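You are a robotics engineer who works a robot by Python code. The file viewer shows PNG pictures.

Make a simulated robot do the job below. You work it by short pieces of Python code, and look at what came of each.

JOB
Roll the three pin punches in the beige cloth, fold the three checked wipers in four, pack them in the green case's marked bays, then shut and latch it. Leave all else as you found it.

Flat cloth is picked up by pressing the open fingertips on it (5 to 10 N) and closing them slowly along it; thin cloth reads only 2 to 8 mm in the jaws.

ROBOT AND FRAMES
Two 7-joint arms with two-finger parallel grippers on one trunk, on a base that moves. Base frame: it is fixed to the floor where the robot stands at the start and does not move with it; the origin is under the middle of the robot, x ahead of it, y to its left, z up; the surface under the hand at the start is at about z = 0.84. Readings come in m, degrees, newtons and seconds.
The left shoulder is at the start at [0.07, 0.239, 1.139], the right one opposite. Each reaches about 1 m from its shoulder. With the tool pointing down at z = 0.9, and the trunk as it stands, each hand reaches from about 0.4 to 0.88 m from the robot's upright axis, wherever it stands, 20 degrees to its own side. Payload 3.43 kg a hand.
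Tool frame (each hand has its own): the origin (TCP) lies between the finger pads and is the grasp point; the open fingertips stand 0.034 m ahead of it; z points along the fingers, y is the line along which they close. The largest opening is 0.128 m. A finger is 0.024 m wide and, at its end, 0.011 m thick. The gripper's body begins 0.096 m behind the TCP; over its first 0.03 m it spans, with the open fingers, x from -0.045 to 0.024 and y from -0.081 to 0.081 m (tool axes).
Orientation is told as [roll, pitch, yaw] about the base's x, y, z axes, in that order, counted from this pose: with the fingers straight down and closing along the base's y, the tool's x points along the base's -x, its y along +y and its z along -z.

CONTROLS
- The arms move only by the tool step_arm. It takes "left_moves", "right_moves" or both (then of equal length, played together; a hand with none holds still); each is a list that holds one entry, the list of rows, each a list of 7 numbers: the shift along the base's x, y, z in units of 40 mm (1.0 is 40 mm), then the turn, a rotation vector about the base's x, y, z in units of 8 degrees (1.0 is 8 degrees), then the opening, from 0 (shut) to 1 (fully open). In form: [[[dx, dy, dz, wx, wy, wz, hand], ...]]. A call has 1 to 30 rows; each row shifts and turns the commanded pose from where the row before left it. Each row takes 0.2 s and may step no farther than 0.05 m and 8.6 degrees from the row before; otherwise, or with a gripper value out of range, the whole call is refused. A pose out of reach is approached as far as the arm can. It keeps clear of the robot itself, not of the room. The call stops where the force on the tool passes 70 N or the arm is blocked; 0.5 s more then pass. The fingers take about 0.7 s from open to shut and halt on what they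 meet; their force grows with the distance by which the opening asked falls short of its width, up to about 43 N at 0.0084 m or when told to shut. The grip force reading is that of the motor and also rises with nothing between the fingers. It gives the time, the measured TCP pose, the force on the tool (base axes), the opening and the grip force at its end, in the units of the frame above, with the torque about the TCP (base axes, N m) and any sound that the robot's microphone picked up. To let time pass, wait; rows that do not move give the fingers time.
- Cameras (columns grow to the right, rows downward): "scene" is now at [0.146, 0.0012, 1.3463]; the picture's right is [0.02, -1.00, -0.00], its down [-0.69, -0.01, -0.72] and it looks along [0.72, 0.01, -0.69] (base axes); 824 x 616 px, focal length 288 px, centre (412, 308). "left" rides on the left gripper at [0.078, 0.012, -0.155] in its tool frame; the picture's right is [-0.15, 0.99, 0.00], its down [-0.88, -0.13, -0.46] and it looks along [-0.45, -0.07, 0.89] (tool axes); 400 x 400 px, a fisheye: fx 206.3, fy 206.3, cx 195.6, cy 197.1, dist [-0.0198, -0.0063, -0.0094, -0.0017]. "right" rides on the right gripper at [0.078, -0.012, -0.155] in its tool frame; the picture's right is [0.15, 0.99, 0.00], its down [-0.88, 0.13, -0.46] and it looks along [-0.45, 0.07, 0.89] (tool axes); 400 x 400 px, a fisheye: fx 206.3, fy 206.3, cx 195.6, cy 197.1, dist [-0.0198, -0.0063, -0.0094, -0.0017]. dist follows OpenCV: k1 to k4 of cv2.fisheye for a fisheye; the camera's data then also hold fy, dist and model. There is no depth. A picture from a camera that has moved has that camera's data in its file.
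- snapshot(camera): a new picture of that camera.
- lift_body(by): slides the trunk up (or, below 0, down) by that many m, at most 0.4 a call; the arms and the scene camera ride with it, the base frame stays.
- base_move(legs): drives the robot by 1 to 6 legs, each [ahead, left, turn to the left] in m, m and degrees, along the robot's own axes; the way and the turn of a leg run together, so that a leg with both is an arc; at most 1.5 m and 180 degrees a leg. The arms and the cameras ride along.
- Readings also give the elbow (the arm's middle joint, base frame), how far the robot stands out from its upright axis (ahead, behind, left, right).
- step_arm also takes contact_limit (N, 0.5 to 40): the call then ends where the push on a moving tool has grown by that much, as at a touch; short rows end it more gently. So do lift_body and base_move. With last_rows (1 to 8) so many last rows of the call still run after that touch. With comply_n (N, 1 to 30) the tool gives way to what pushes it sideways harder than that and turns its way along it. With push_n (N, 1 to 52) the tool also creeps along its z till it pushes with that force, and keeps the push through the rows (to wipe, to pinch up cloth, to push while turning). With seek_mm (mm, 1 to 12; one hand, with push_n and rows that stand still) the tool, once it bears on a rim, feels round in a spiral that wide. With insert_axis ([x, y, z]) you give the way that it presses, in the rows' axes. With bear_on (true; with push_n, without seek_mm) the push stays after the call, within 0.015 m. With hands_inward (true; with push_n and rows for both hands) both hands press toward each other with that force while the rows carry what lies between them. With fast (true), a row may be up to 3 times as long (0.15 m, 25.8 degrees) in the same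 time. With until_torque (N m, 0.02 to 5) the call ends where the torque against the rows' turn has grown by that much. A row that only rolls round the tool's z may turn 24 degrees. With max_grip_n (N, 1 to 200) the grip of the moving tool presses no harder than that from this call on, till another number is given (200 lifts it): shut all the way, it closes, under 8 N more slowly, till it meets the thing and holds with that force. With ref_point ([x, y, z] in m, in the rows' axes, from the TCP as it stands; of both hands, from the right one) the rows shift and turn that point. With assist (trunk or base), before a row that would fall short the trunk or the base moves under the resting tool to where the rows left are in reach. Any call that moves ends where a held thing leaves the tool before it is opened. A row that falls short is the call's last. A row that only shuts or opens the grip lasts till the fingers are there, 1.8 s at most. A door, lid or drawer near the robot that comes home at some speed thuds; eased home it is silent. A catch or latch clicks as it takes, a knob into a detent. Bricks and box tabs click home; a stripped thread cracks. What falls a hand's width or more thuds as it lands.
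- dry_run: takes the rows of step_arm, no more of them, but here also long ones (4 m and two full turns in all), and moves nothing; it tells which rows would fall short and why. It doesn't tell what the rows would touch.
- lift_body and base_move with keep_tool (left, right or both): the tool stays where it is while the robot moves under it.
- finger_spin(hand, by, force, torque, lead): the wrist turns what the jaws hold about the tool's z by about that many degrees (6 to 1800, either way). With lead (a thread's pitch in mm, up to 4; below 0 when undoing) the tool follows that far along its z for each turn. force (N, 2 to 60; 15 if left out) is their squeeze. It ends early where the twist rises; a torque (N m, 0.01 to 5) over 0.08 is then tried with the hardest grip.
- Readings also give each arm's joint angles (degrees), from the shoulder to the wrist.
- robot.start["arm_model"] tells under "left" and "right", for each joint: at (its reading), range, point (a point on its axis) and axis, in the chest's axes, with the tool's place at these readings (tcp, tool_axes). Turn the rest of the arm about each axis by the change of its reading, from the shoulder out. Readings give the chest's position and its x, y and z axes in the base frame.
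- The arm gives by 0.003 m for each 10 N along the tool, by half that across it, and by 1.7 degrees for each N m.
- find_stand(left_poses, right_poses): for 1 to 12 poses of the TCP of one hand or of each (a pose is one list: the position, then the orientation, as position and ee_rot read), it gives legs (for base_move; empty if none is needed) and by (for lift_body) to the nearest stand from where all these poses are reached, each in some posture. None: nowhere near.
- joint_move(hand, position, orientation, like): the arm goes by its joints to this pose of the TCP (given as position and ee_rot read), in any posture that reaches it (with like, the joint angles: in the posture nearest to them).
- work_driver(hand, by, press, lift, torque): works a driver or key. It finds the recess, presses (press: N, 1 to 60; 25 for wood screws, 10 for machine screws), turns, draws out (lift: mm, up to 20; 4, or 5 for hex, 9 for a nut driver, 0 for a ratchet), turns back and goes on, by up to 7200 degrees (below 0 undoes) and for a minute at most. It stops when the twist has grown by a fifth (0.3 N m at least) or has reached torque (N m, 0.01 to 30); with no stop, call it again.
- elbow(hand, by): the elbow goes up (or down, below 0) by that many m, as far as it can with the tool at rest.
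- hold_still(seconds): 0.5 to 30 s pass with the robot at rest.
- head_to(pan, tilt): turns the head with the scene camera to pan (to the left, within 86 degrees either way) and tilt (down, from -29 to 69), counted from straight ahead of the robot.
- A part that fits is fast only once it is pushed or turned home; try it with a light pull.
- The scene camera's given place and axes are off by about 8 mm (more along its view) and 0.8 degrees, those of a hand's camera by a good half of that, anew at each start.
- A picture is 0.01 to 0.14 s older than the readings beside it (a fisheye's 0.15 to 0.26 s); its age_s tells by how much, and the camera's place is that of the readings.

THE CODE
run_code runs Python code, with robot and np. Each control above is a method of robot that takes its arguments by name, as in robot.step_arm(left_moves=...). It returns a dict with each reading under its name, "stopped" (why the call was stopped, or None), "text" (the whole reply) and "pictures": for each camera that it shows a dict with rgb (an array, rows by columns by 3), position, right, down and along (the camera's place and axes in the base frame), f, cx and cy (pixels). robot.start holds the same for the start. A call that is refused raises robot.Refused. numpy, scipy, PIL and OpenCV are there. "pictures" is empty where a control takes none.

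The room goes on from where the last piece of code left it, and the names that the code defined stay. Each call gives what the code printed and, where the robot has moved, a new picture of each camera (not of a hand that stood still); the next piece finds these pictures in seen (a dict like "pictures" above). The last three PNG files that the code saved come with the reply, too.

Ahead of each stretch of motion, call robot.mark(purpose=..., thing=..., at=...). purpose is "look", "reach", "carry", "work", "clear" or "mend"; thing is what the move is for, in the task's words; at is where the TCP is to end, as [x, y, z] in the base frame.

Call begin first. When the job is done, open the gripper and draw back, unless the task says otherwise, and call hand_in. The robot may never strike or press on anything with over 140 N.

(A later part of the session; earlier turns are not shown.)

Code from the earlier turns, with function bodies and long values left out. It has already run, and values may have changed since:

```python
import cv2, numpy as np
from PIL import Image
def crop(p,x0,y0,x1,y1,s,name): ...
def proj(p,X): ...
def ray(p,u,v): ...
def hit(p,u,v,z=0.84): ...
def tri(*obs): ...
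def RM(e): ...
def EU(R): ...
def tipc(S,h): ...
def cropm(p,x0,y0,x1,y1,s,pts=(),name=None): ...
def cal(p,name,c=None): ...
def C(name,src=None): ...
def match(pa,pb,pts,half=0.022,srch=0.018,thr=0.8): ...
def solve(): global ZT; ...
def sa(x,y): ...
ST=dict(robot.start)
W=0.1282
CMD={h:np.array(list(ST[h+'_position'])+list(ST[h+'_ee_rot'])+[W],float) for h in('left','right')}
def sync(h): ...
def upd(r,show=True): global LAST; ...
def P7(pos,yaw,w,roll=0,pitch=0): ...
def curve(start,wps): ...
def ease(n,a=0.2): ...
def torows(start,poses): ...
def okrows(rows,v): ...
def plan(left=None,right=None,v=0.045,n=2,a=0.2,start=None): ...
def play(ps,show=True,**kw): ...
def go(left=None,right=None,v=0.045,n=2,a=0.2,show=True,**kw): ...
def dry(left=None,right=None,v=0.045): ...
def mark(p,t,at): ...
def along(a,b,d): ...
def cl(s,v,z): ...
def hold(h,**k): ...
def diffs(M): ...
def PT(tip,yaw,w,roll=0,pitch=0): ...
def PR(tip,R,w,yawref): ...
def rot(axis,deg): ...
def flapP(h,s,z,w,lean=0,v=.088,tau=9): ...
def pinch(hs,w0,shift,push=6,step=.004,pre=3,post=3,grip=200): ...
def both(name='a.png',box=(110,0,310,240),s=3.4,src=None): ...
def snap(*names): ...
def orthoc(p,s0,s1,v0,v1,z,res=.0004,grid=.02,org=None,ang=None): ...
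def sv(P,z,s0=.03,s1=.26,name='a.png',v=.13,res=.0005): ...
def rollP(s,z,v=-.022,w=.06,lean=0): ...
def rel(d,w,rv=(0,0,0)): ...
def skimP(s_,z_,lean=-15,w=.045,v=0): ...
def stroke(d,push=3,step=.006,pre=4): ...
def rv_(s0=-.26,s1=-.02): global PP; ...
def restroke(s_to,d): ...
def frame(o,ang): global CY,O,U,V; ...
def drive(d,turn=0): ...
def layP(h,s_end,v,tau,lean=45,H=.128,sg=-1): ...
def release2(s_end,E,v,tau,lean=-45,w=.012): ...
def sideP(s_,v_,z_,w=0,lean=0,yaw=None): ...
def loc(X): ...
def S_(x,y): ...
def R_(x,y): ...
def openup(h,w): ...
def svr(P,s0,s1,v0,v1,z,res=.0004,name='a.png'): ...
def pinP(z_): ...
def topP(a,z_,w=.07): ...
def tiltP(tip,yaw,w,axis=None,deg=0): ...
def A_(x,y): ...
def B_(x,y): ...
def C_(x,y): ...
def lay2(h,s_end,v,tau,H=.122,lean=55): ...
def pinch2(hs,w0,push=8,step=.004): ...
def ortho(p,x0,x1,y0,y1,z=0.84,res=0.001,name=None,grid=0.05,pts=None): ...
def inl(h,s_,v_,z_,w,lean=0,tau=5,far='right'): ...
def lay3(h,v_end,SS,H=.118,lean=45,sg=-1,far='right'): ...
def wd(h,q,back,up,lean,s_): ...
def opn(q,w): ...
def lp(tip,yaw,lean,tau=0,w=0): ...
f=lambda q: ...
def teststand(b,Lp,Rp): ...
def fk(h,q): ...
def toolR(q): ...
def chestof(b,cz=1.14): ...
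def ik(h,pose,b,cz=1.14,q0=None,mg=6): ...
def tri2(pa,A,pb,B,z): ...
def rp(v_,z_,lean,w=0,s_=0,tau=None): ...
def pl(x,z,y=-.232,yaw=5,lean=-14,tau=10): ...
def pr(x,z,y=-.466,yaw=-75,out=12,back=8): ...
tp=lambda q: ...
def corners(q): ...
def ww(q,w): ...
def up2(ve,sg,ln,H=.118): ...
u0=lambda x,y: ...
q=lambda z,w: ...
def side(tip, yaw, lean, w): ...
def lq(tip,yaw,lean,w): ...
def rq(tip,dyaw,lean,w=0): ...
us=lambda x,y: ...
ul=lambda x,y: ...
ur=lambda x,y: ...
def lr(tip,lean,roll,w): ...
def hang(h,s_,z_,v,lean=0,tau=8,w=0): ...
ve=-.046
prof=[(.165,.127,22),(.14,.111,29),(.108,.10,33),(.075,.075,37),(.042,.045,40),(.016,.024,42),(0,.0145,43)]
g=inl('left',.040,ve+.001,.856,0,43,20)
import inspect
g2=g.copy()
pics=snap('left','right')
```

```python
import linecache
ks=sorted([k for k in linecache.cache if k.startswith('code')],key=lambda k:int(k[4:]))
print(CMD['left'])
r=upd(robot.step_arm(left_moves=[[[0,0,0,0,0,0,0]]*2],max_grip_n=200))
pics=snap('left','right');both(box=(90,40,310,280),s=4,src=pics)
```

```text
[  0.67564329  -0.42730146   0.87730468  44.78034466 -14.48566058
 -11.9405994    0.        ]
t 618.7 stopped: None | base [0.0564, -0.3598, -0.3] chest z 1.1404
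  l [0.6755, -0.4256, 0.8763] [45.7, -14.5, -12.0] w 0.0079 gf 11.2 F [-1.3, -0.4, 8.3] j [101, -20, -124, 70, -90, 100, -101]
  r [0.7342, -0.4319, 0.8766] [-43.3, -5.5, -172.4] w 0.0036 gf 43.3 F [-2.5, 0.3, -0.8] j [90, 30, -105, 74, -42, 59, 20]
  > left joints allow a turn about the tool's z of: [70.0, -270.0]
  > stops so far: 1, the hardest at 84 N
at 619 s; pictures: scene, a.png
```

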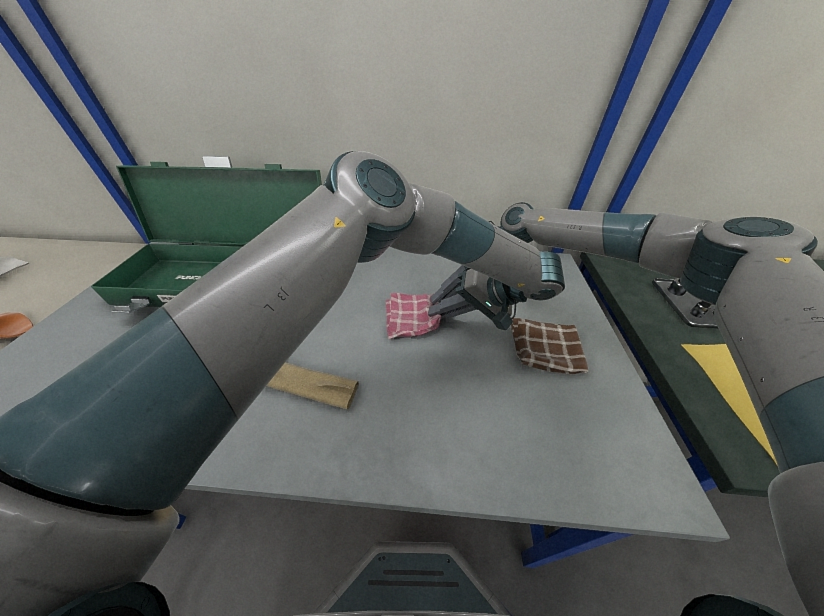

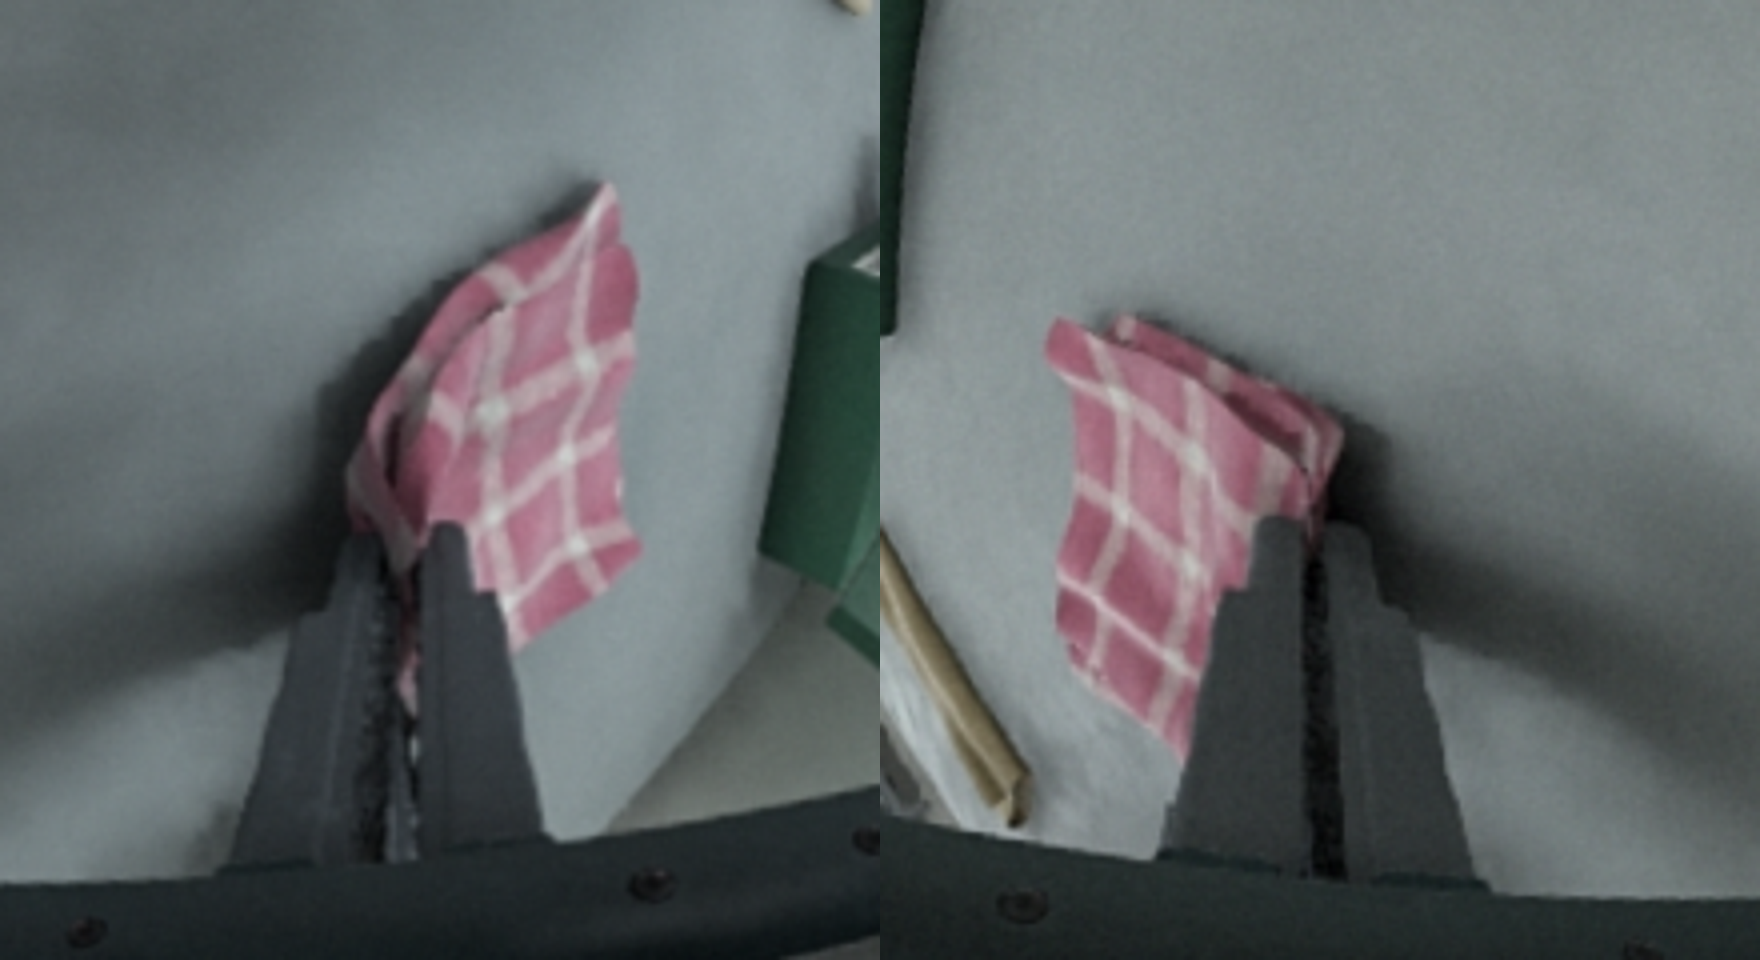

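```python
mark('mend','pink checked wiper',CMD['left'])
r=upd(robot.step_arm(left_moves=[[[0,0,.001/.04,0,0,0,.0125/W],[0,0,0,0,0,0,.0125/W],[0,0,0,0,0,0,0],[0,0,0,0,0,0,0]]]))
CMD['left'][2]+=.001
pics=snap('left','right');both(box=(90,40,310,280),s=4,src=pics)
```

```text
t 624.4 stopped: None | base [0.0564, -0.3599, -0.3] chest z 1.1404
  l [0.6758, -0.4271, 0.8752] [45.4, -14.2, -11.7] w 0.0043 gf 10.4 F [-0.8, -3.6, 5.0] j [101, -20, -124, 69, -90, 100, -101]
  r [0.7341, -0.4324, 0.8765] [-43.3, -5.5, -172.4] w 0.0036 gf 43.1 F [-3.4, -0.6, -0.7] j [90, 30, -105, 74, -42, 59, 20]
  > left joints allow a turn about the tool's z of: [70.0, -270.0]
  > stops so far: 1, the hardest at 84 N
at 624 s; pictures: scene, left, a.png
```

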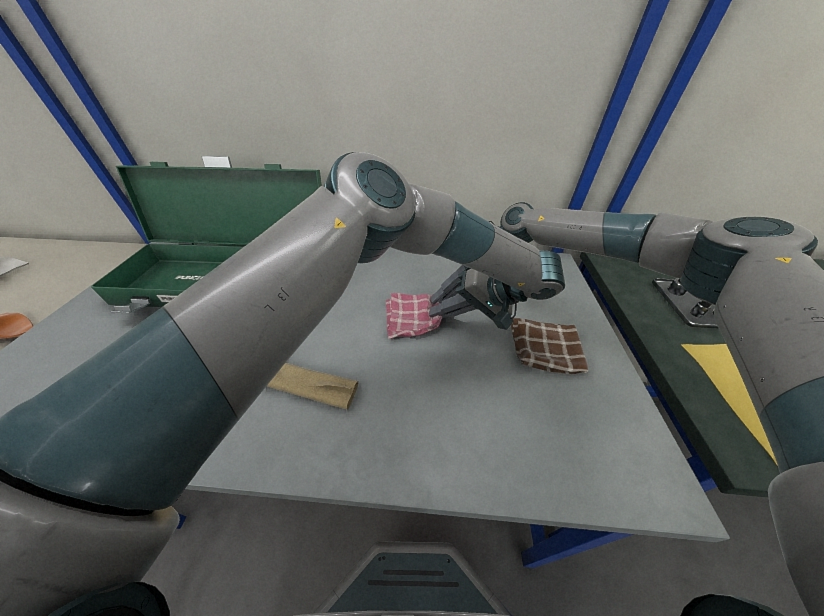

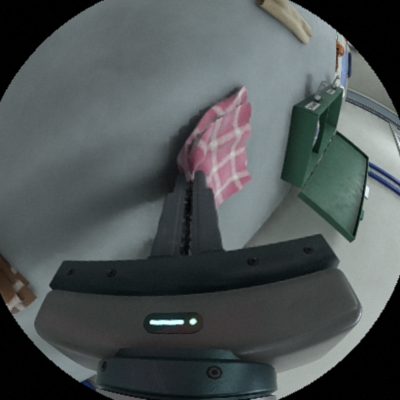

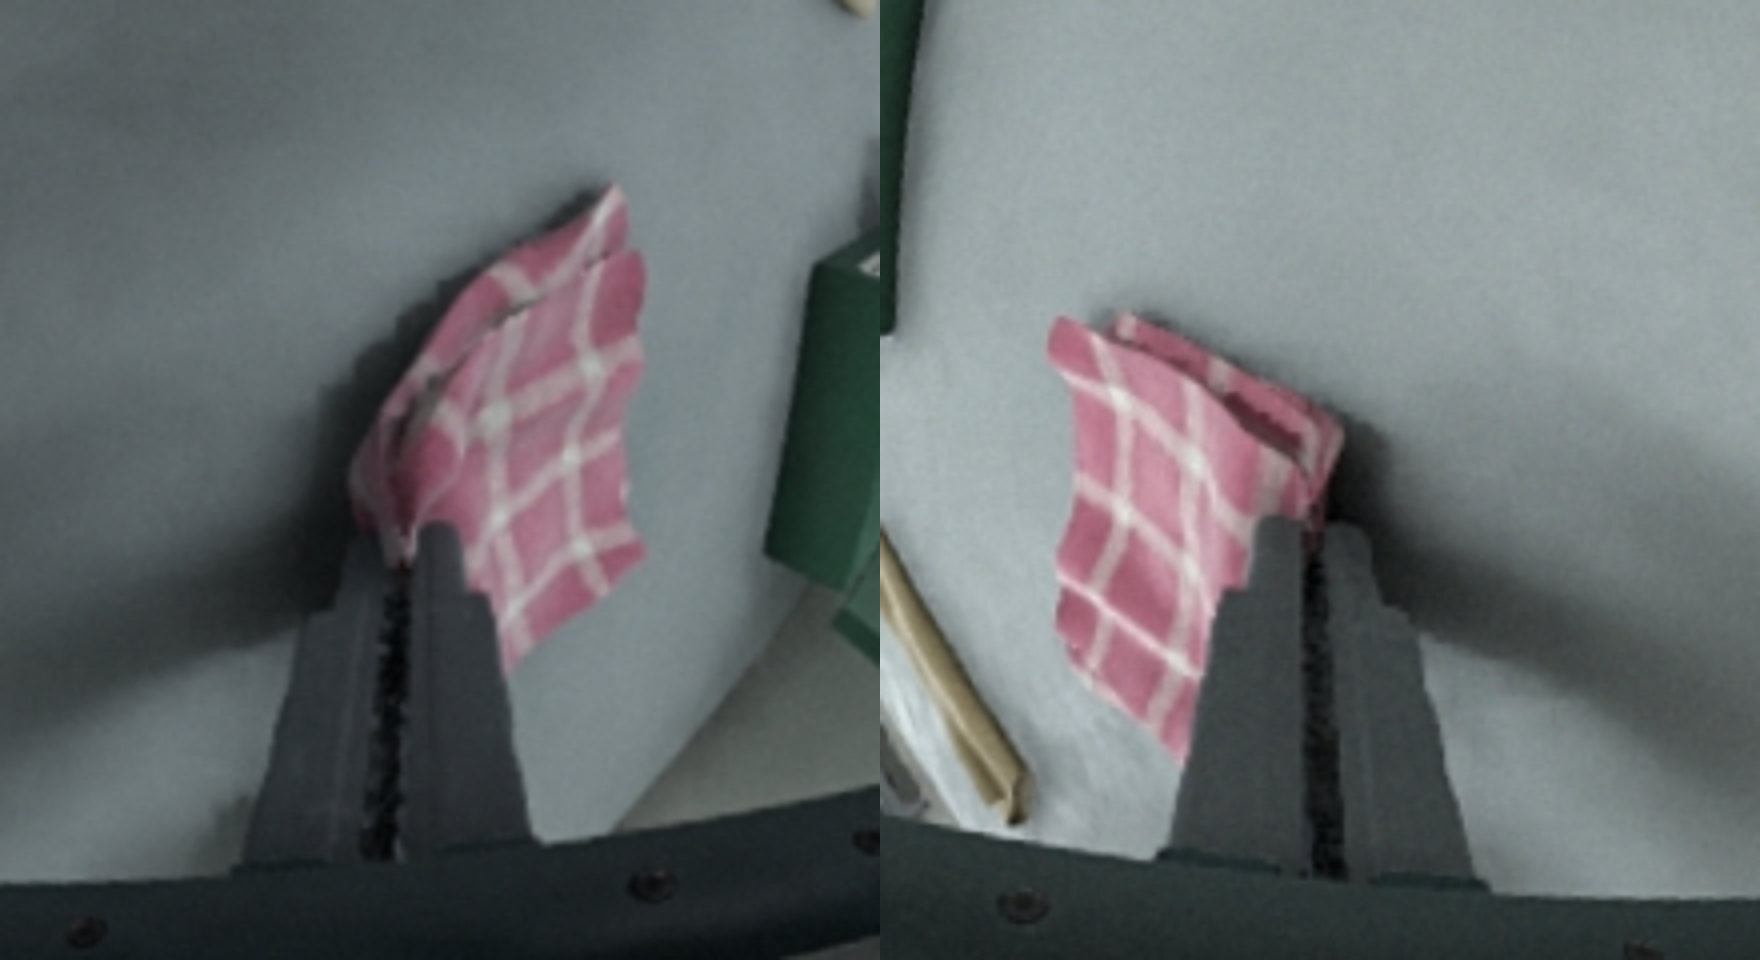

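```python
q1=openup('right',.018);zr=RM(q1[3:6])[:,2]
q2=q1.copy();q2[:3]-=zr*.04;q2[2]+=.004
q3=q2.copy();q3[:3]=[.75,-.56,.985];q3[3]=-25;q3[6]=.03
lf=[inl('left',.041,ve+.004+a,.841+z_,0,l_,20) for a,z_,l_ in prof[::-1][1:4]]
d=dry(right=[q1,q2,q3])
d2=dry(left=lf)
if 'every row' in d['text'] and 'every row' in d2['text']:
    mark('clear','pink checked wiper',q3)
    go(right=[q1],n=2,a=0,show=False)
    go(right=[q2,q3],v=.03,show=False)
    mark('carry','pink checked wiper',lf[-1])
    go(left=lf,v=.02,a=.25)
    S=snap('left','right','scene');both('a.png',(60,40,340,300),3.2,S);cropm(S['scene'],340,240,480,370,7,name='b.png');
```

```text
every row is in reach
every row is in reach
  ! right off by [-0.0004 -0.0006 -0.0047] 0.4
  ! right off by [-0.0005 -0.0008 -0.0043] 0.3
t 629.9 stopped: None | base [0.0564, -0.3599, -0.3] chest z 1.1398
  l [0.6728, -0.3481, 0.9382] [38.9, -15.6, -10.3] w 0.0036 gf 7.7 F [-0.5, -2.7, 1.8] j [110, -5, -120, 89, -90, 96, -96]
  r [0.7497, -0.5606, 0.9806] [-24.7, -5.7, -172.5] w 0.0306 gf 0.1 F [-2.6, -0.3, -2.3] j [106, 34, -111, 71, -49, 78, 23]
  > left joints allow a turn about the tool's z of: [70.0, -270.0]
  > stops so far: 1, the hardest at 84 N
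  ! left off by [-0.0001  0.0006 -0.0033] 0.3
at 630 s; pictures: scene, right, left, a.png, b.png
```

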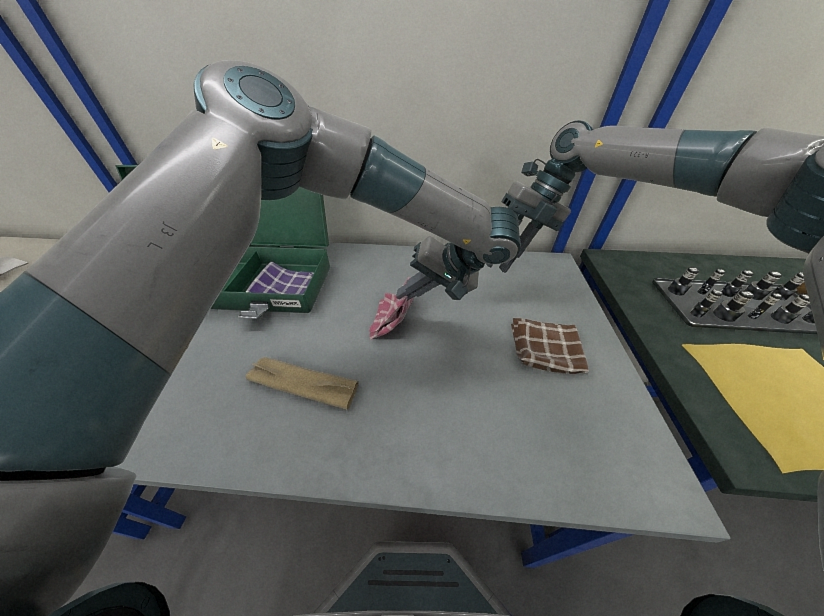

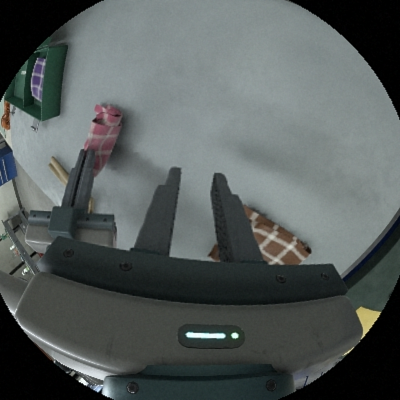

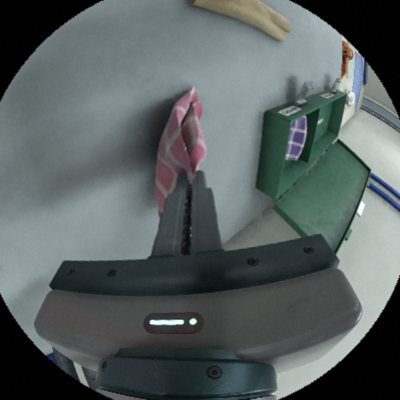

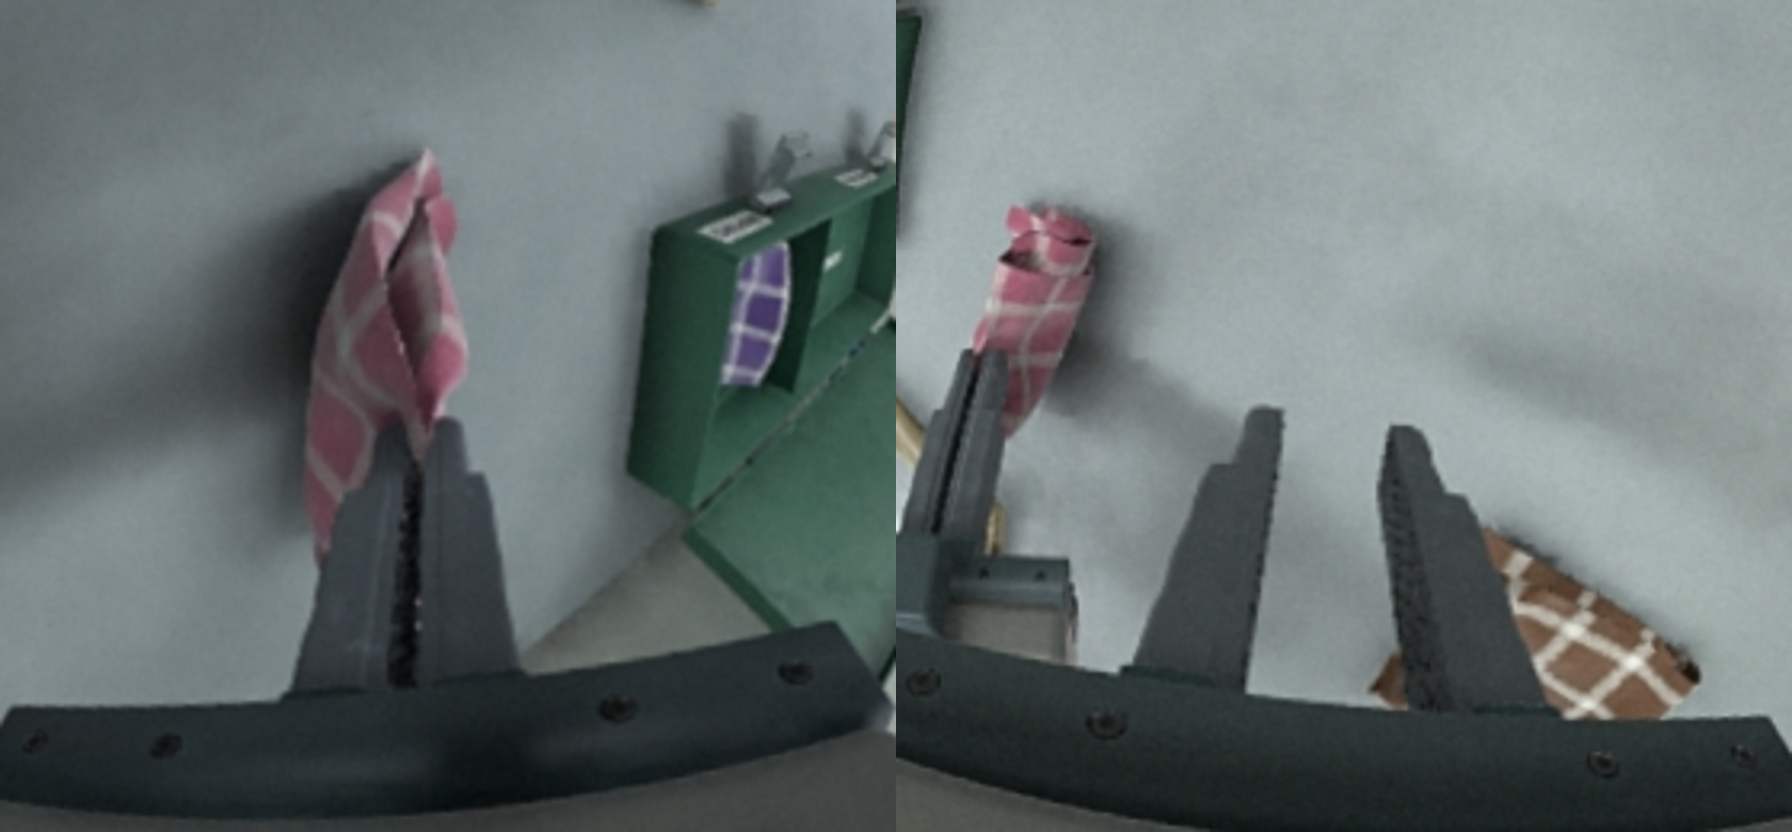

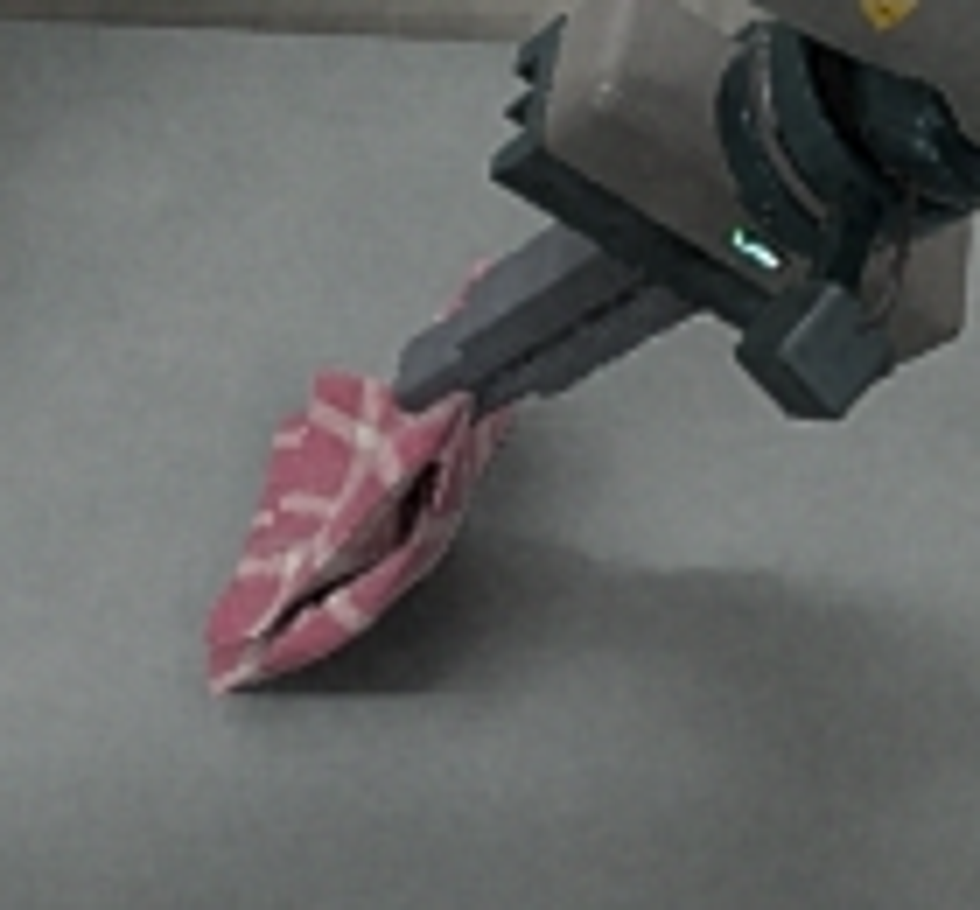

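```python
Image.fromarray(np.hstack([cropm(S['right'],70,90,140,180,11),cropm(S['left'],140,75,230,220,990/145)[:990]])).save('a.png')
print(LAST['text'])
```

```text
clock: 629.9
left_position: [0.6728, -0.3481, 0.9382]
left_ee_rot: [38.9, -15.6, -10.3]
left_ft_force: [-0.5, -2.7, 1.8]
left_wrist_torque: [0.16, 0.02, 0.19]
left_grip_width: 0.0036
left_grip_force: 7.7
left_joint angles: [110.1, -5.0, -119.6, 89.4, -89.5, 96.1, -96.5]
left_elbow: [0.528, -0.189, 1.271]
right_position: [0.7497, -0.5606, 0.9806]
right_ee_rot: [-24.7, -5.7, -172.5]
right_ft_force: [-2.6, -0.3, -2.3]
right_wrist_torque: [0.21, -0.42, -0.16]
right_grip_width: 0.0306
right_grip_force: 0.1
right_joint angles: [105.7, 33.6, -111.0, 71.1, -48.7, 77.6, 23.1]
right_elbow: [0.482, -0.814, 1.23]
left joints allow a turn about the tool's z of: [70.0, -270.0]
trunk travel left (down, up): [-0.621, 0.319]
robot x, y, heading: [0.0564, -0.3599, -0.3]
stands out: [0.82, 0.3, 0.3, 0.54]
chest position: [0.0577, -0.3612, 1.1398]
chest axes: [[1.0, -0.0074, -0.0048], [0.0074, 1.0, 0.0013], [0.0048, -0.0013, 1.0]]
head pan, tilt: [0.9, 43.4]
stops so far: 1, the hardest at 84 N
at 630 s; pictures: a.png
```

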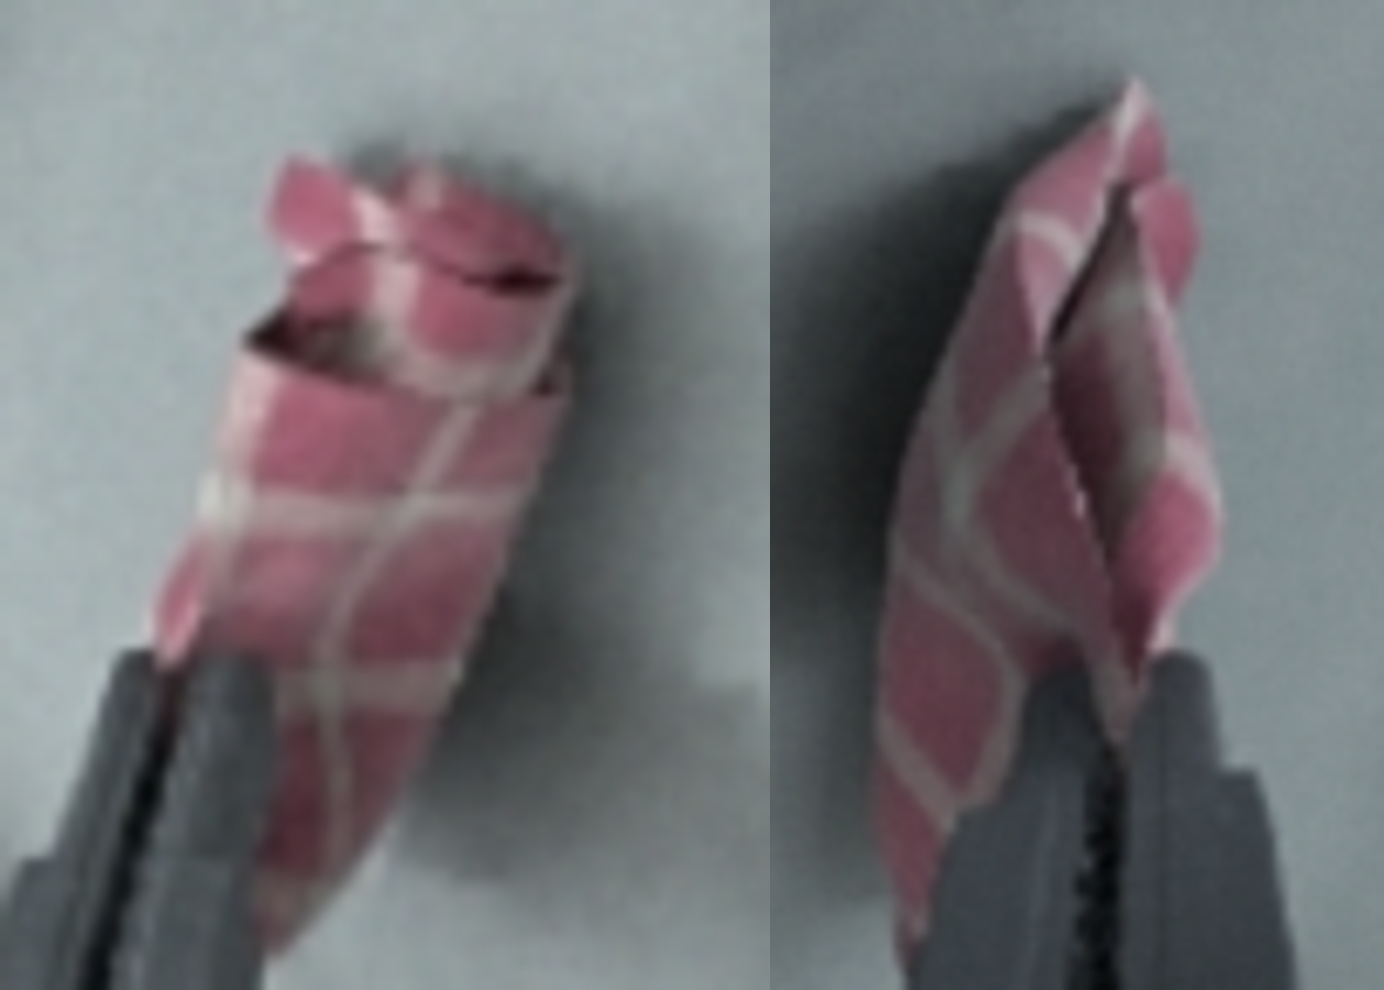

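```python
r=upd(robot.step_arm(left_moves=[[[0,0,0,0,0,0,0]]*2],max_grip_n=40))
print(r['text'])
```

```text
t 630.3 stopped: None | base [0.0564, -0.3599, -0.3] chest z 1.1398
  l [0.6729, -0.3481, 0.9382] [39.0, -15.5, -10.2] w 0.0036 gf 7.3 F [-0.4, -3.4, 1.2] j [110, -5, -120, 89, -90, 96, -96]
  r [0.7497, -0.5607, 0.9805] [-24.7, -5.7, -172.5] w 0.0306 gf 0.1 F [-2.3, -0.1, -2.2] j [106, 34, -111, 71, -49, 78, 23]
  > left joints allow a turn about the tool's z of: [70.0, -270.0]
  > stops so far: 1, the hardest at 84 N
clock: 630.3
left_position: [0.6729, -0.3481, 0.9382]
left_ee_rot: [39.0, -15.5, -10.2]
left_ft_force: [-0.4, -3.4, 1.2]
left_mean force: [-0.42, -3.19, 1.59]
left_wrist_torque: [0.3, 0.01, 0.24]
left_grip_width: 0.0036
left_grip_force: 7.3
left_joint angles: [110.1, -5.0, -119.7, 89.4, -89.5, 96.2, -96.5]
left_elbow: [0.528, -0.189, 1.271]
right_position: [0.7497, -0.5607, 0.9805]
right_ee_rot: [-24.7, -5.7, -172.5]
right_ft_force: [-2.3, -0.1, -2.2]
right_mean force: [-2.47, -0.28, -2.03]
right_wrist_torque: [0.16, -0.39, -0.13]
right_grip_width: 0.0306
right_grip_force: 0.1
right_joint angles: [105.7, 33.6, -111.0, 71.1, -48.7, 77.6, 23.1]
right_elbow: [0.482, -0.814, 1.23]
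left joints allow a turn about the tool's z of: [70.0, -270.0]
trunk travel left (down, up): [-0.621, 0.319]
robot x, y, heading: [0.0564, -0.3599, -0.3]
stands out: [0.82, 0.3, 0.3, 0.54]
chest position: [0.0578, -0.3613, 1.1398]
chest axes: [[1.0, -0.0073, -0.0049], [0.0073, 1.0, 0.0014], [0.0049, -0.0015, 1.0]]
head pan, tilt: [0.9, 43.4]
stops so far: 1, the hardest at 84 N
at 630 s; pictures: scene
```

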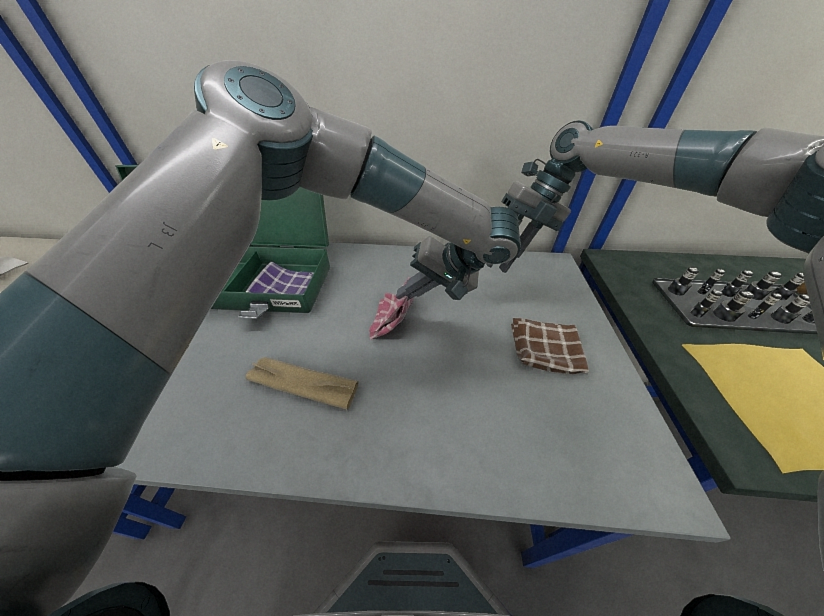

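```python
sc,lc,rc=C('scene',S),C('left',S),C('right',S)
print('apex',tri((sc,406.4,296.7),(lc,191.2,182.6)))
print('corner',tri((sc,370.7,338.9),(lc,193.4,86.7)))
print('tip',tp(np.array(ST['left_position']+ST['left_ee_rot']+[0])))
print('outer far top',tri((sc,340+482/7,240+262/7),(rc,70+245/11,90+345/11)))
for n,(u,v) in dict(a=(290,160),b=(425,165),c=(570,270),d=(570,385),e=(350,245)).items():
    print(n,[np.round(hit(rc,70+u/11,90+v/11,z),3).tolist() for z in(.845,.88)])
print(np.round(rc['position'],3),np.round(lc['position'],3))
```

```text
apex (array([ 0.66147039, -0.34245765,  0.93105729]), [0.002550629703511602, 0.002550629703511848])
corner (array([ 0.61119604, -0.26138663,  0.84566199]), [0.0014663704040601825, 0.0014663704040600843])
tip [ 0.68363869 -0.32829171  0.91273803]
outer far top (array([ 0.74737483, -0.34617571,  0.91449542]), [0.0005817117898952252, 0.0005817117898953205])
a [[0.752, -0.268, 0.845], [0.764, -0.311, 0.88]]
b [[0.757, -0.307, 0.845], [0.769, -0.345, 0.88]]
c [[0.746, -0.345, 0.845], [0.759, -0.378, 0.88]]
d [[0.726, -0.347, 0.845], [0.742, -0.38, 0.88]]
e [[0.739, -0.288, 0.845], [0.753, -0.328, 0.88]]
[ 0.848 -0.601  1.116] [ 0.547 -0.414  1.046]
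at 630 s; pictures: none, as the robot has not moved
```

```python
lf=[inl('left',.041,ve+.004+a,.841+z_,0,l_,20) for a,z_,l_ in [(.105,.105,28),(.125,.135,16),(.135,.165,6)]]
d=dry(left=lf)
if 'every row' in d['text']:
    mark('carry','pink checked wiper',lf[-1])
    go(left=lf,v=.02,a=.25)
    S=snap('left','right','scene');Image.fromarray(np.hstack([cropm(S['left'],110,50,290,260,4.2),cropm(S['right'],20,80,160,220,6.3)])).save('a.png');cropm(S['scene'],310,210,450,360,6.5,name='b.png');
```

```text
every row is in reach
t 632.8 stopped: None | base [0.0564, -0.3599, -0.3] chest z 1.1403
  l [0.6703, -0.2719, 1.0338] [6.7, -19.8, -0.3] w 0.0036 gf 7.6 F [-1.0, -1.9, 0.5] j [118, 24, -108, 108, -89, 80, -97]
  r [0.7496, -0.5603, 0.9807] [-24.7, -5.7, -172.5] w 0.0306 gf 0.0 F [-2.3, -0.5, -2.0] j [106, 34, -111, 71, -49, 78, 23]
  > left joints allow a turn about the tool's z of: [70.0, -270.0]
  > stops so far: 1, the hardest at 84 N
  ! left off by [ 0.0001  0.001  -0.004 ] 0.3
at 633 s; pictures: scene, left, a.png, b.png
```

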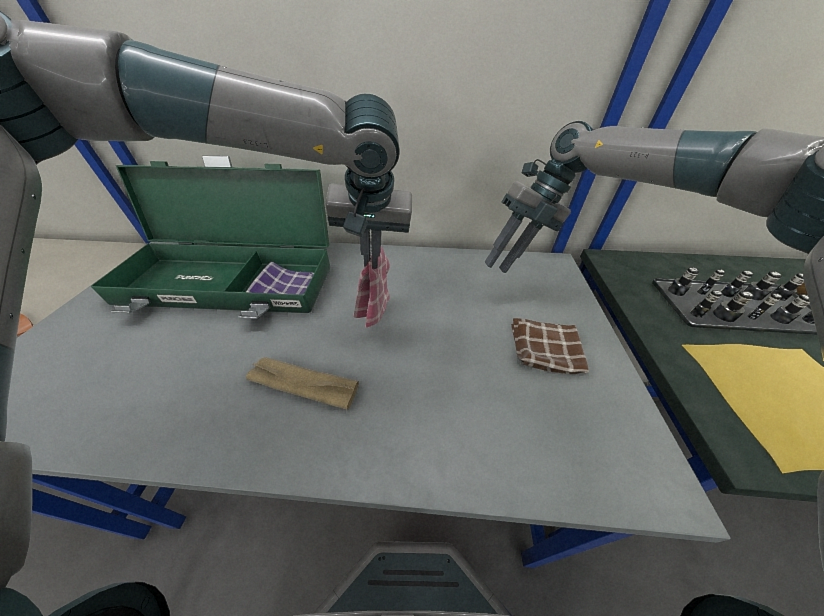

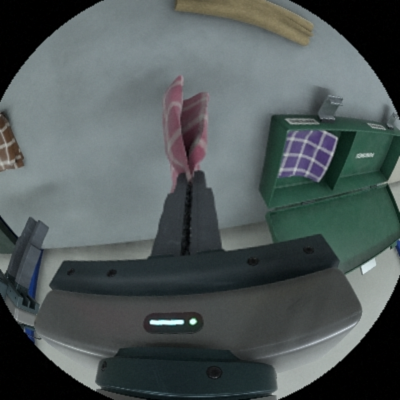

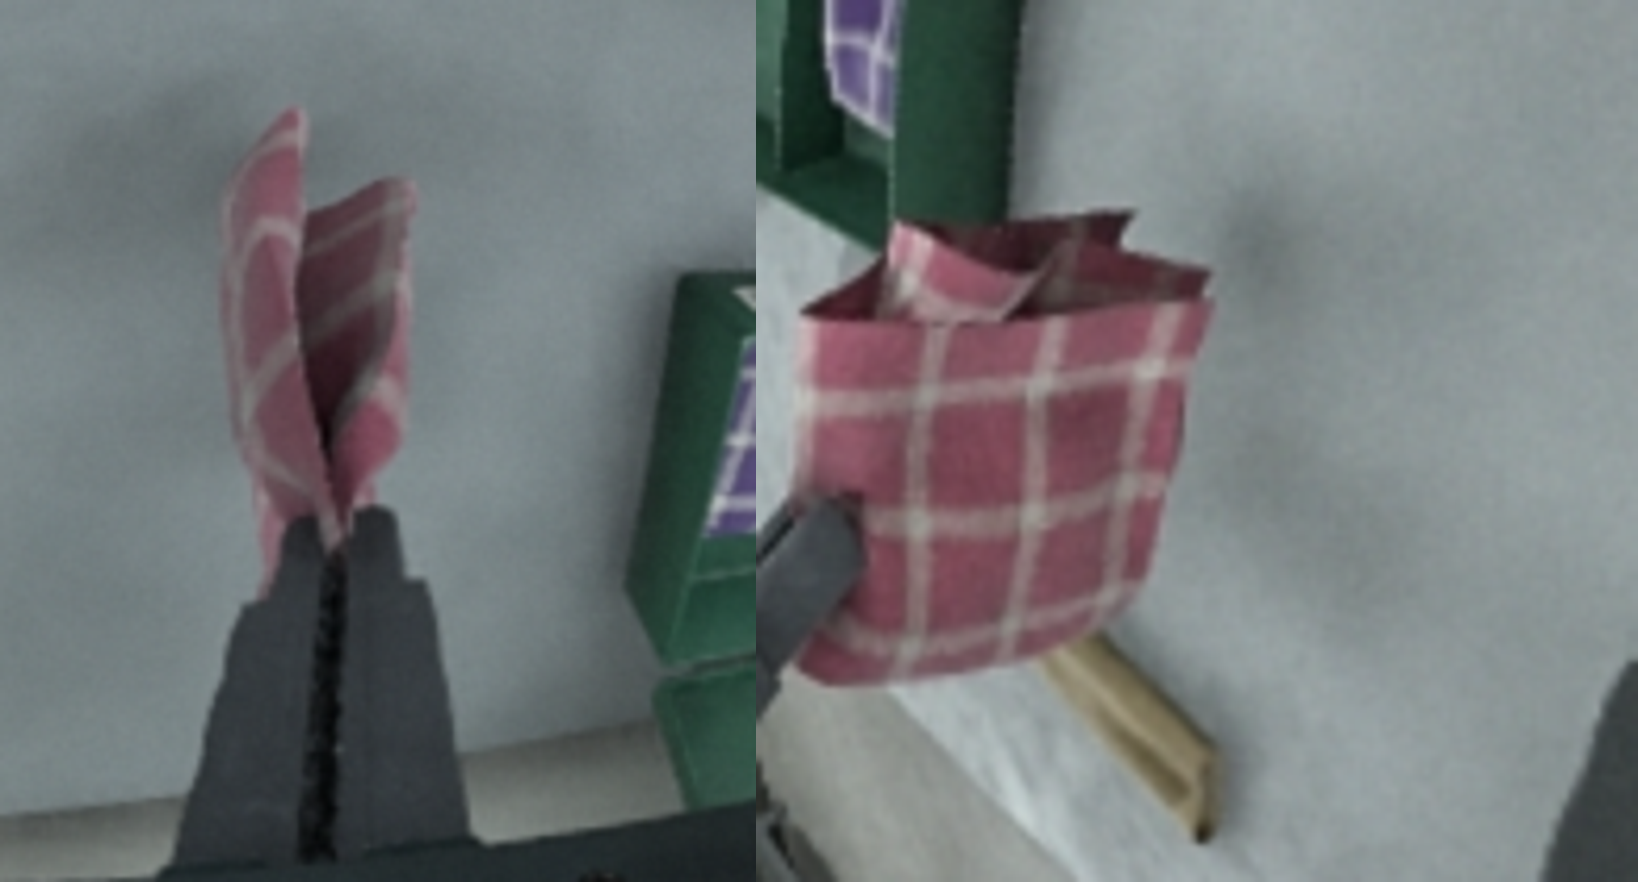

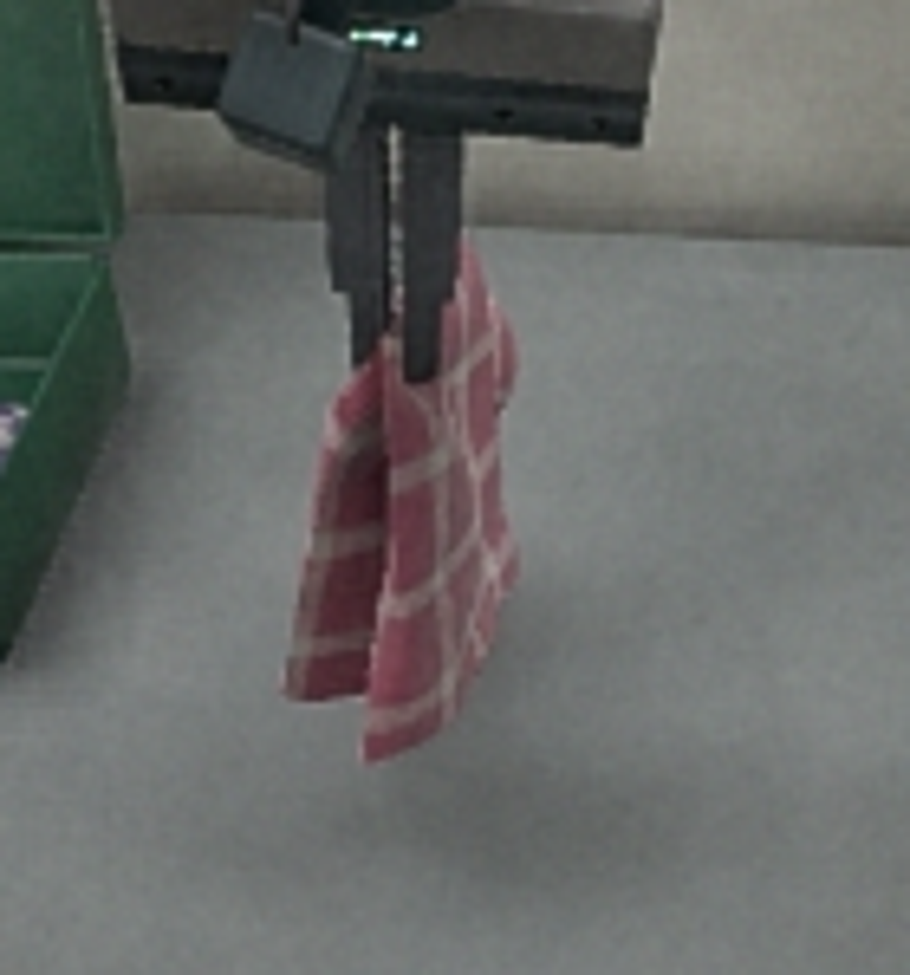

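```python
sc,lc,rc=C('scene',S),C('left',S),C('right',S)
tip=tp(np.array(ST['left_position']+ST['left_ee_rot']+[0]));print(tip)
sp=lambda u,v:(sc,310+u/6.5,210+v/6.5);lpx=lambda u,v:(lc,110+u/4.2,50+v/4.2);rp=lambda u,v:(rc,20+(u-756)/6.3,80+v/6.3)
print('near bottom R',tri(sp(365,762),lpx(298,108)))
print('near bottom L',tri(sp(283,695),lpx(405,178)))
print('far top',tri(sp(465,243),rp(803,315)))
print('far bottom R',tri(sp(520,572),rp(1212,298)))
print('inner top',tri(sp(517,345),rp(897,222)))
ortho(sc,.62,1.0,-.2,.5,z=.86,res=.0005,name='a.png');
ortho(lc,.62,1.0,-.2,.5,z=.86,res=.0005,name='b.png');
```

```text
[ 0.68175905 -0.26799314  1.00202852]
near bottom R (array([ 0.59833467, -0.25767127,  0.89745772]), [0.0007264392069098541, 0.00072643920690986])
near bottom L (array([ 0.62500959, -0.22811171,  0.90097412]), [6.664271295181593e-05, 6.664271295180946e-05])
far top (array([ 0.74528931, -0.28414602,  1.00424155]), [0.004080367436116063, 0.004080367436115932])
far bottom R (array([ 0.71636394, -0.29912856,  0.8760346 ]), [0.0014062916988326713, 0.001406291698832758])
inner top (array([ 0.75615214, -0.29376742,  0.96722384]), [0.015678316838188256, 0.01567831683818809])
at 633 s; pictures: a.png, b.png
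```

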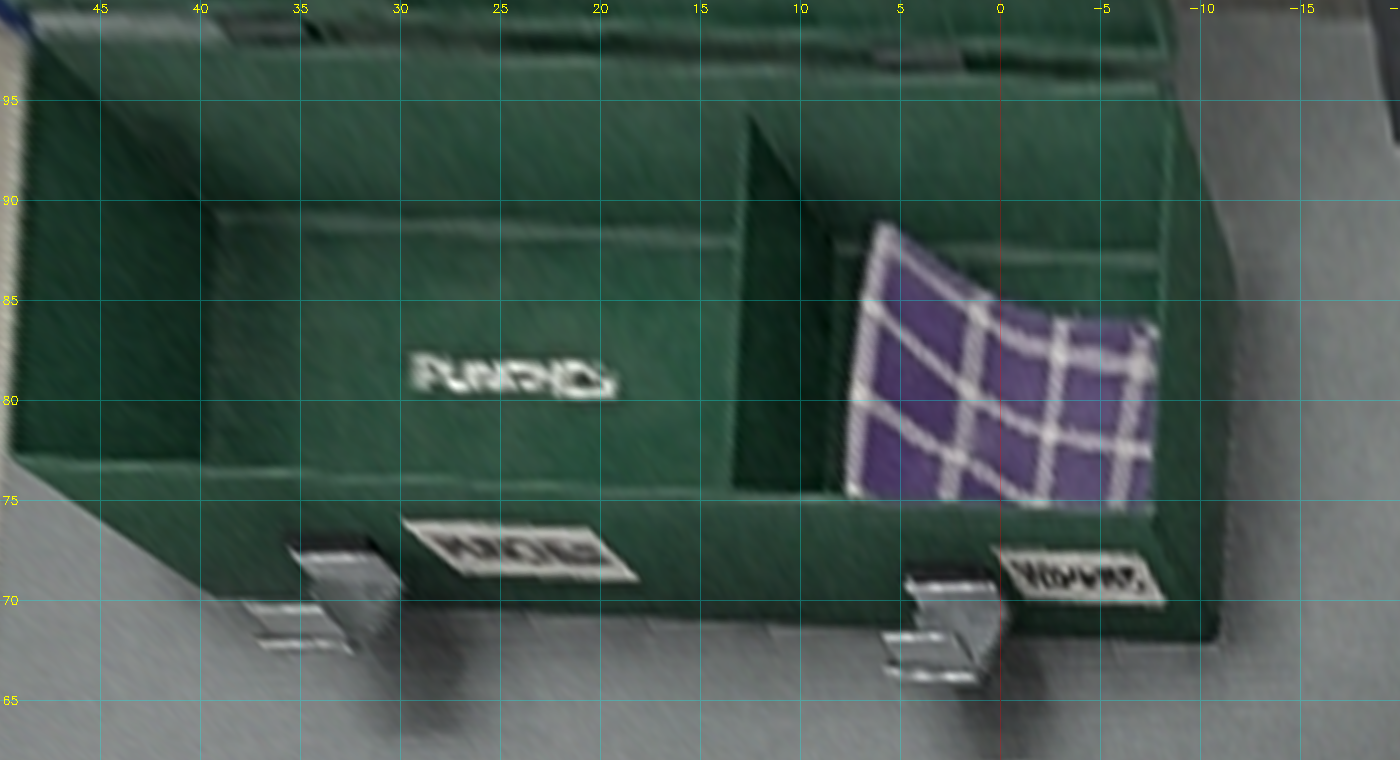

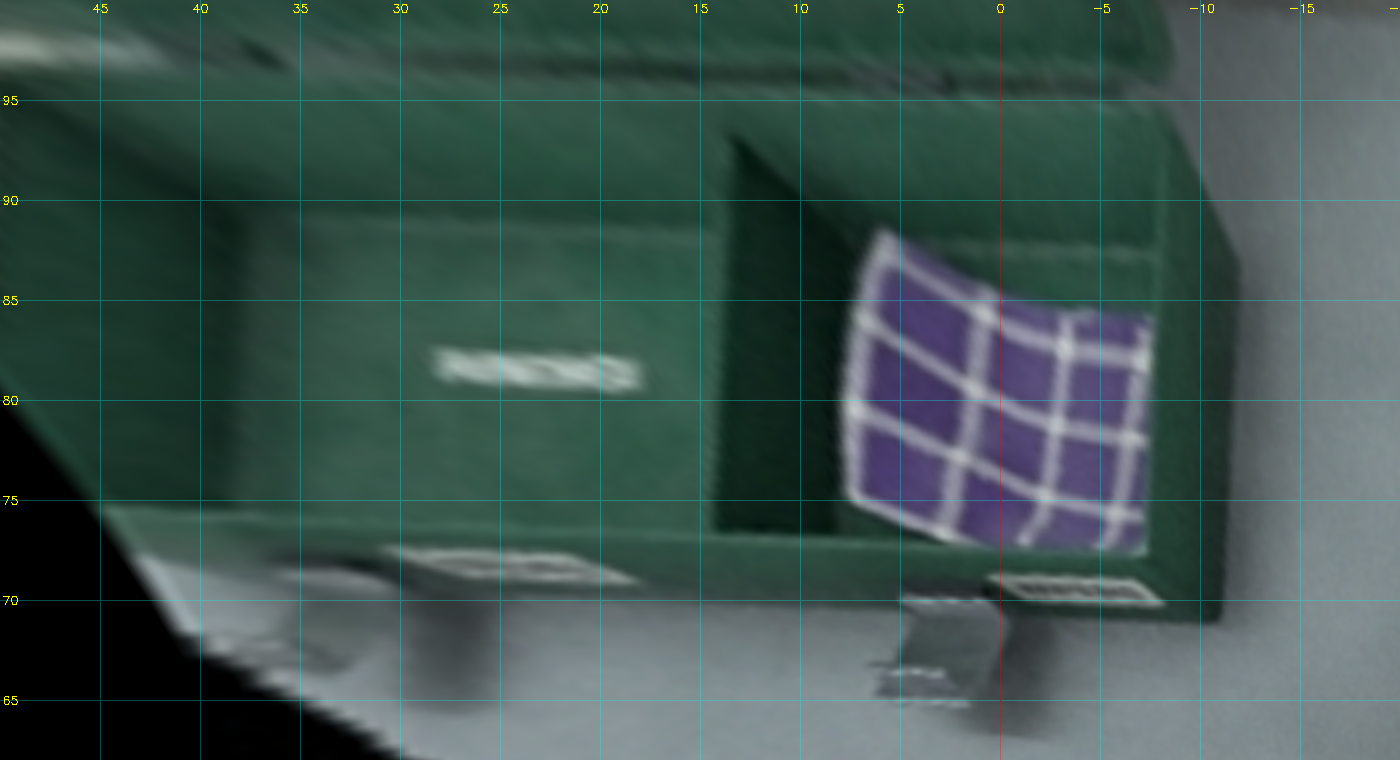

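```python
a=ortho(sc,.46,.76,-.81,-.51,z=.846,res=.0004);b=ortho(rc,.46,.76,-.81,-.51,z=.846,res=.0004)
Image.fromarray(np.hstack([a,b])).save('a.png');cropm(S['scene'],495,300,605,390,10,name='b.png');
```

```text
at 633 s; pictures: a.png, b.png
```

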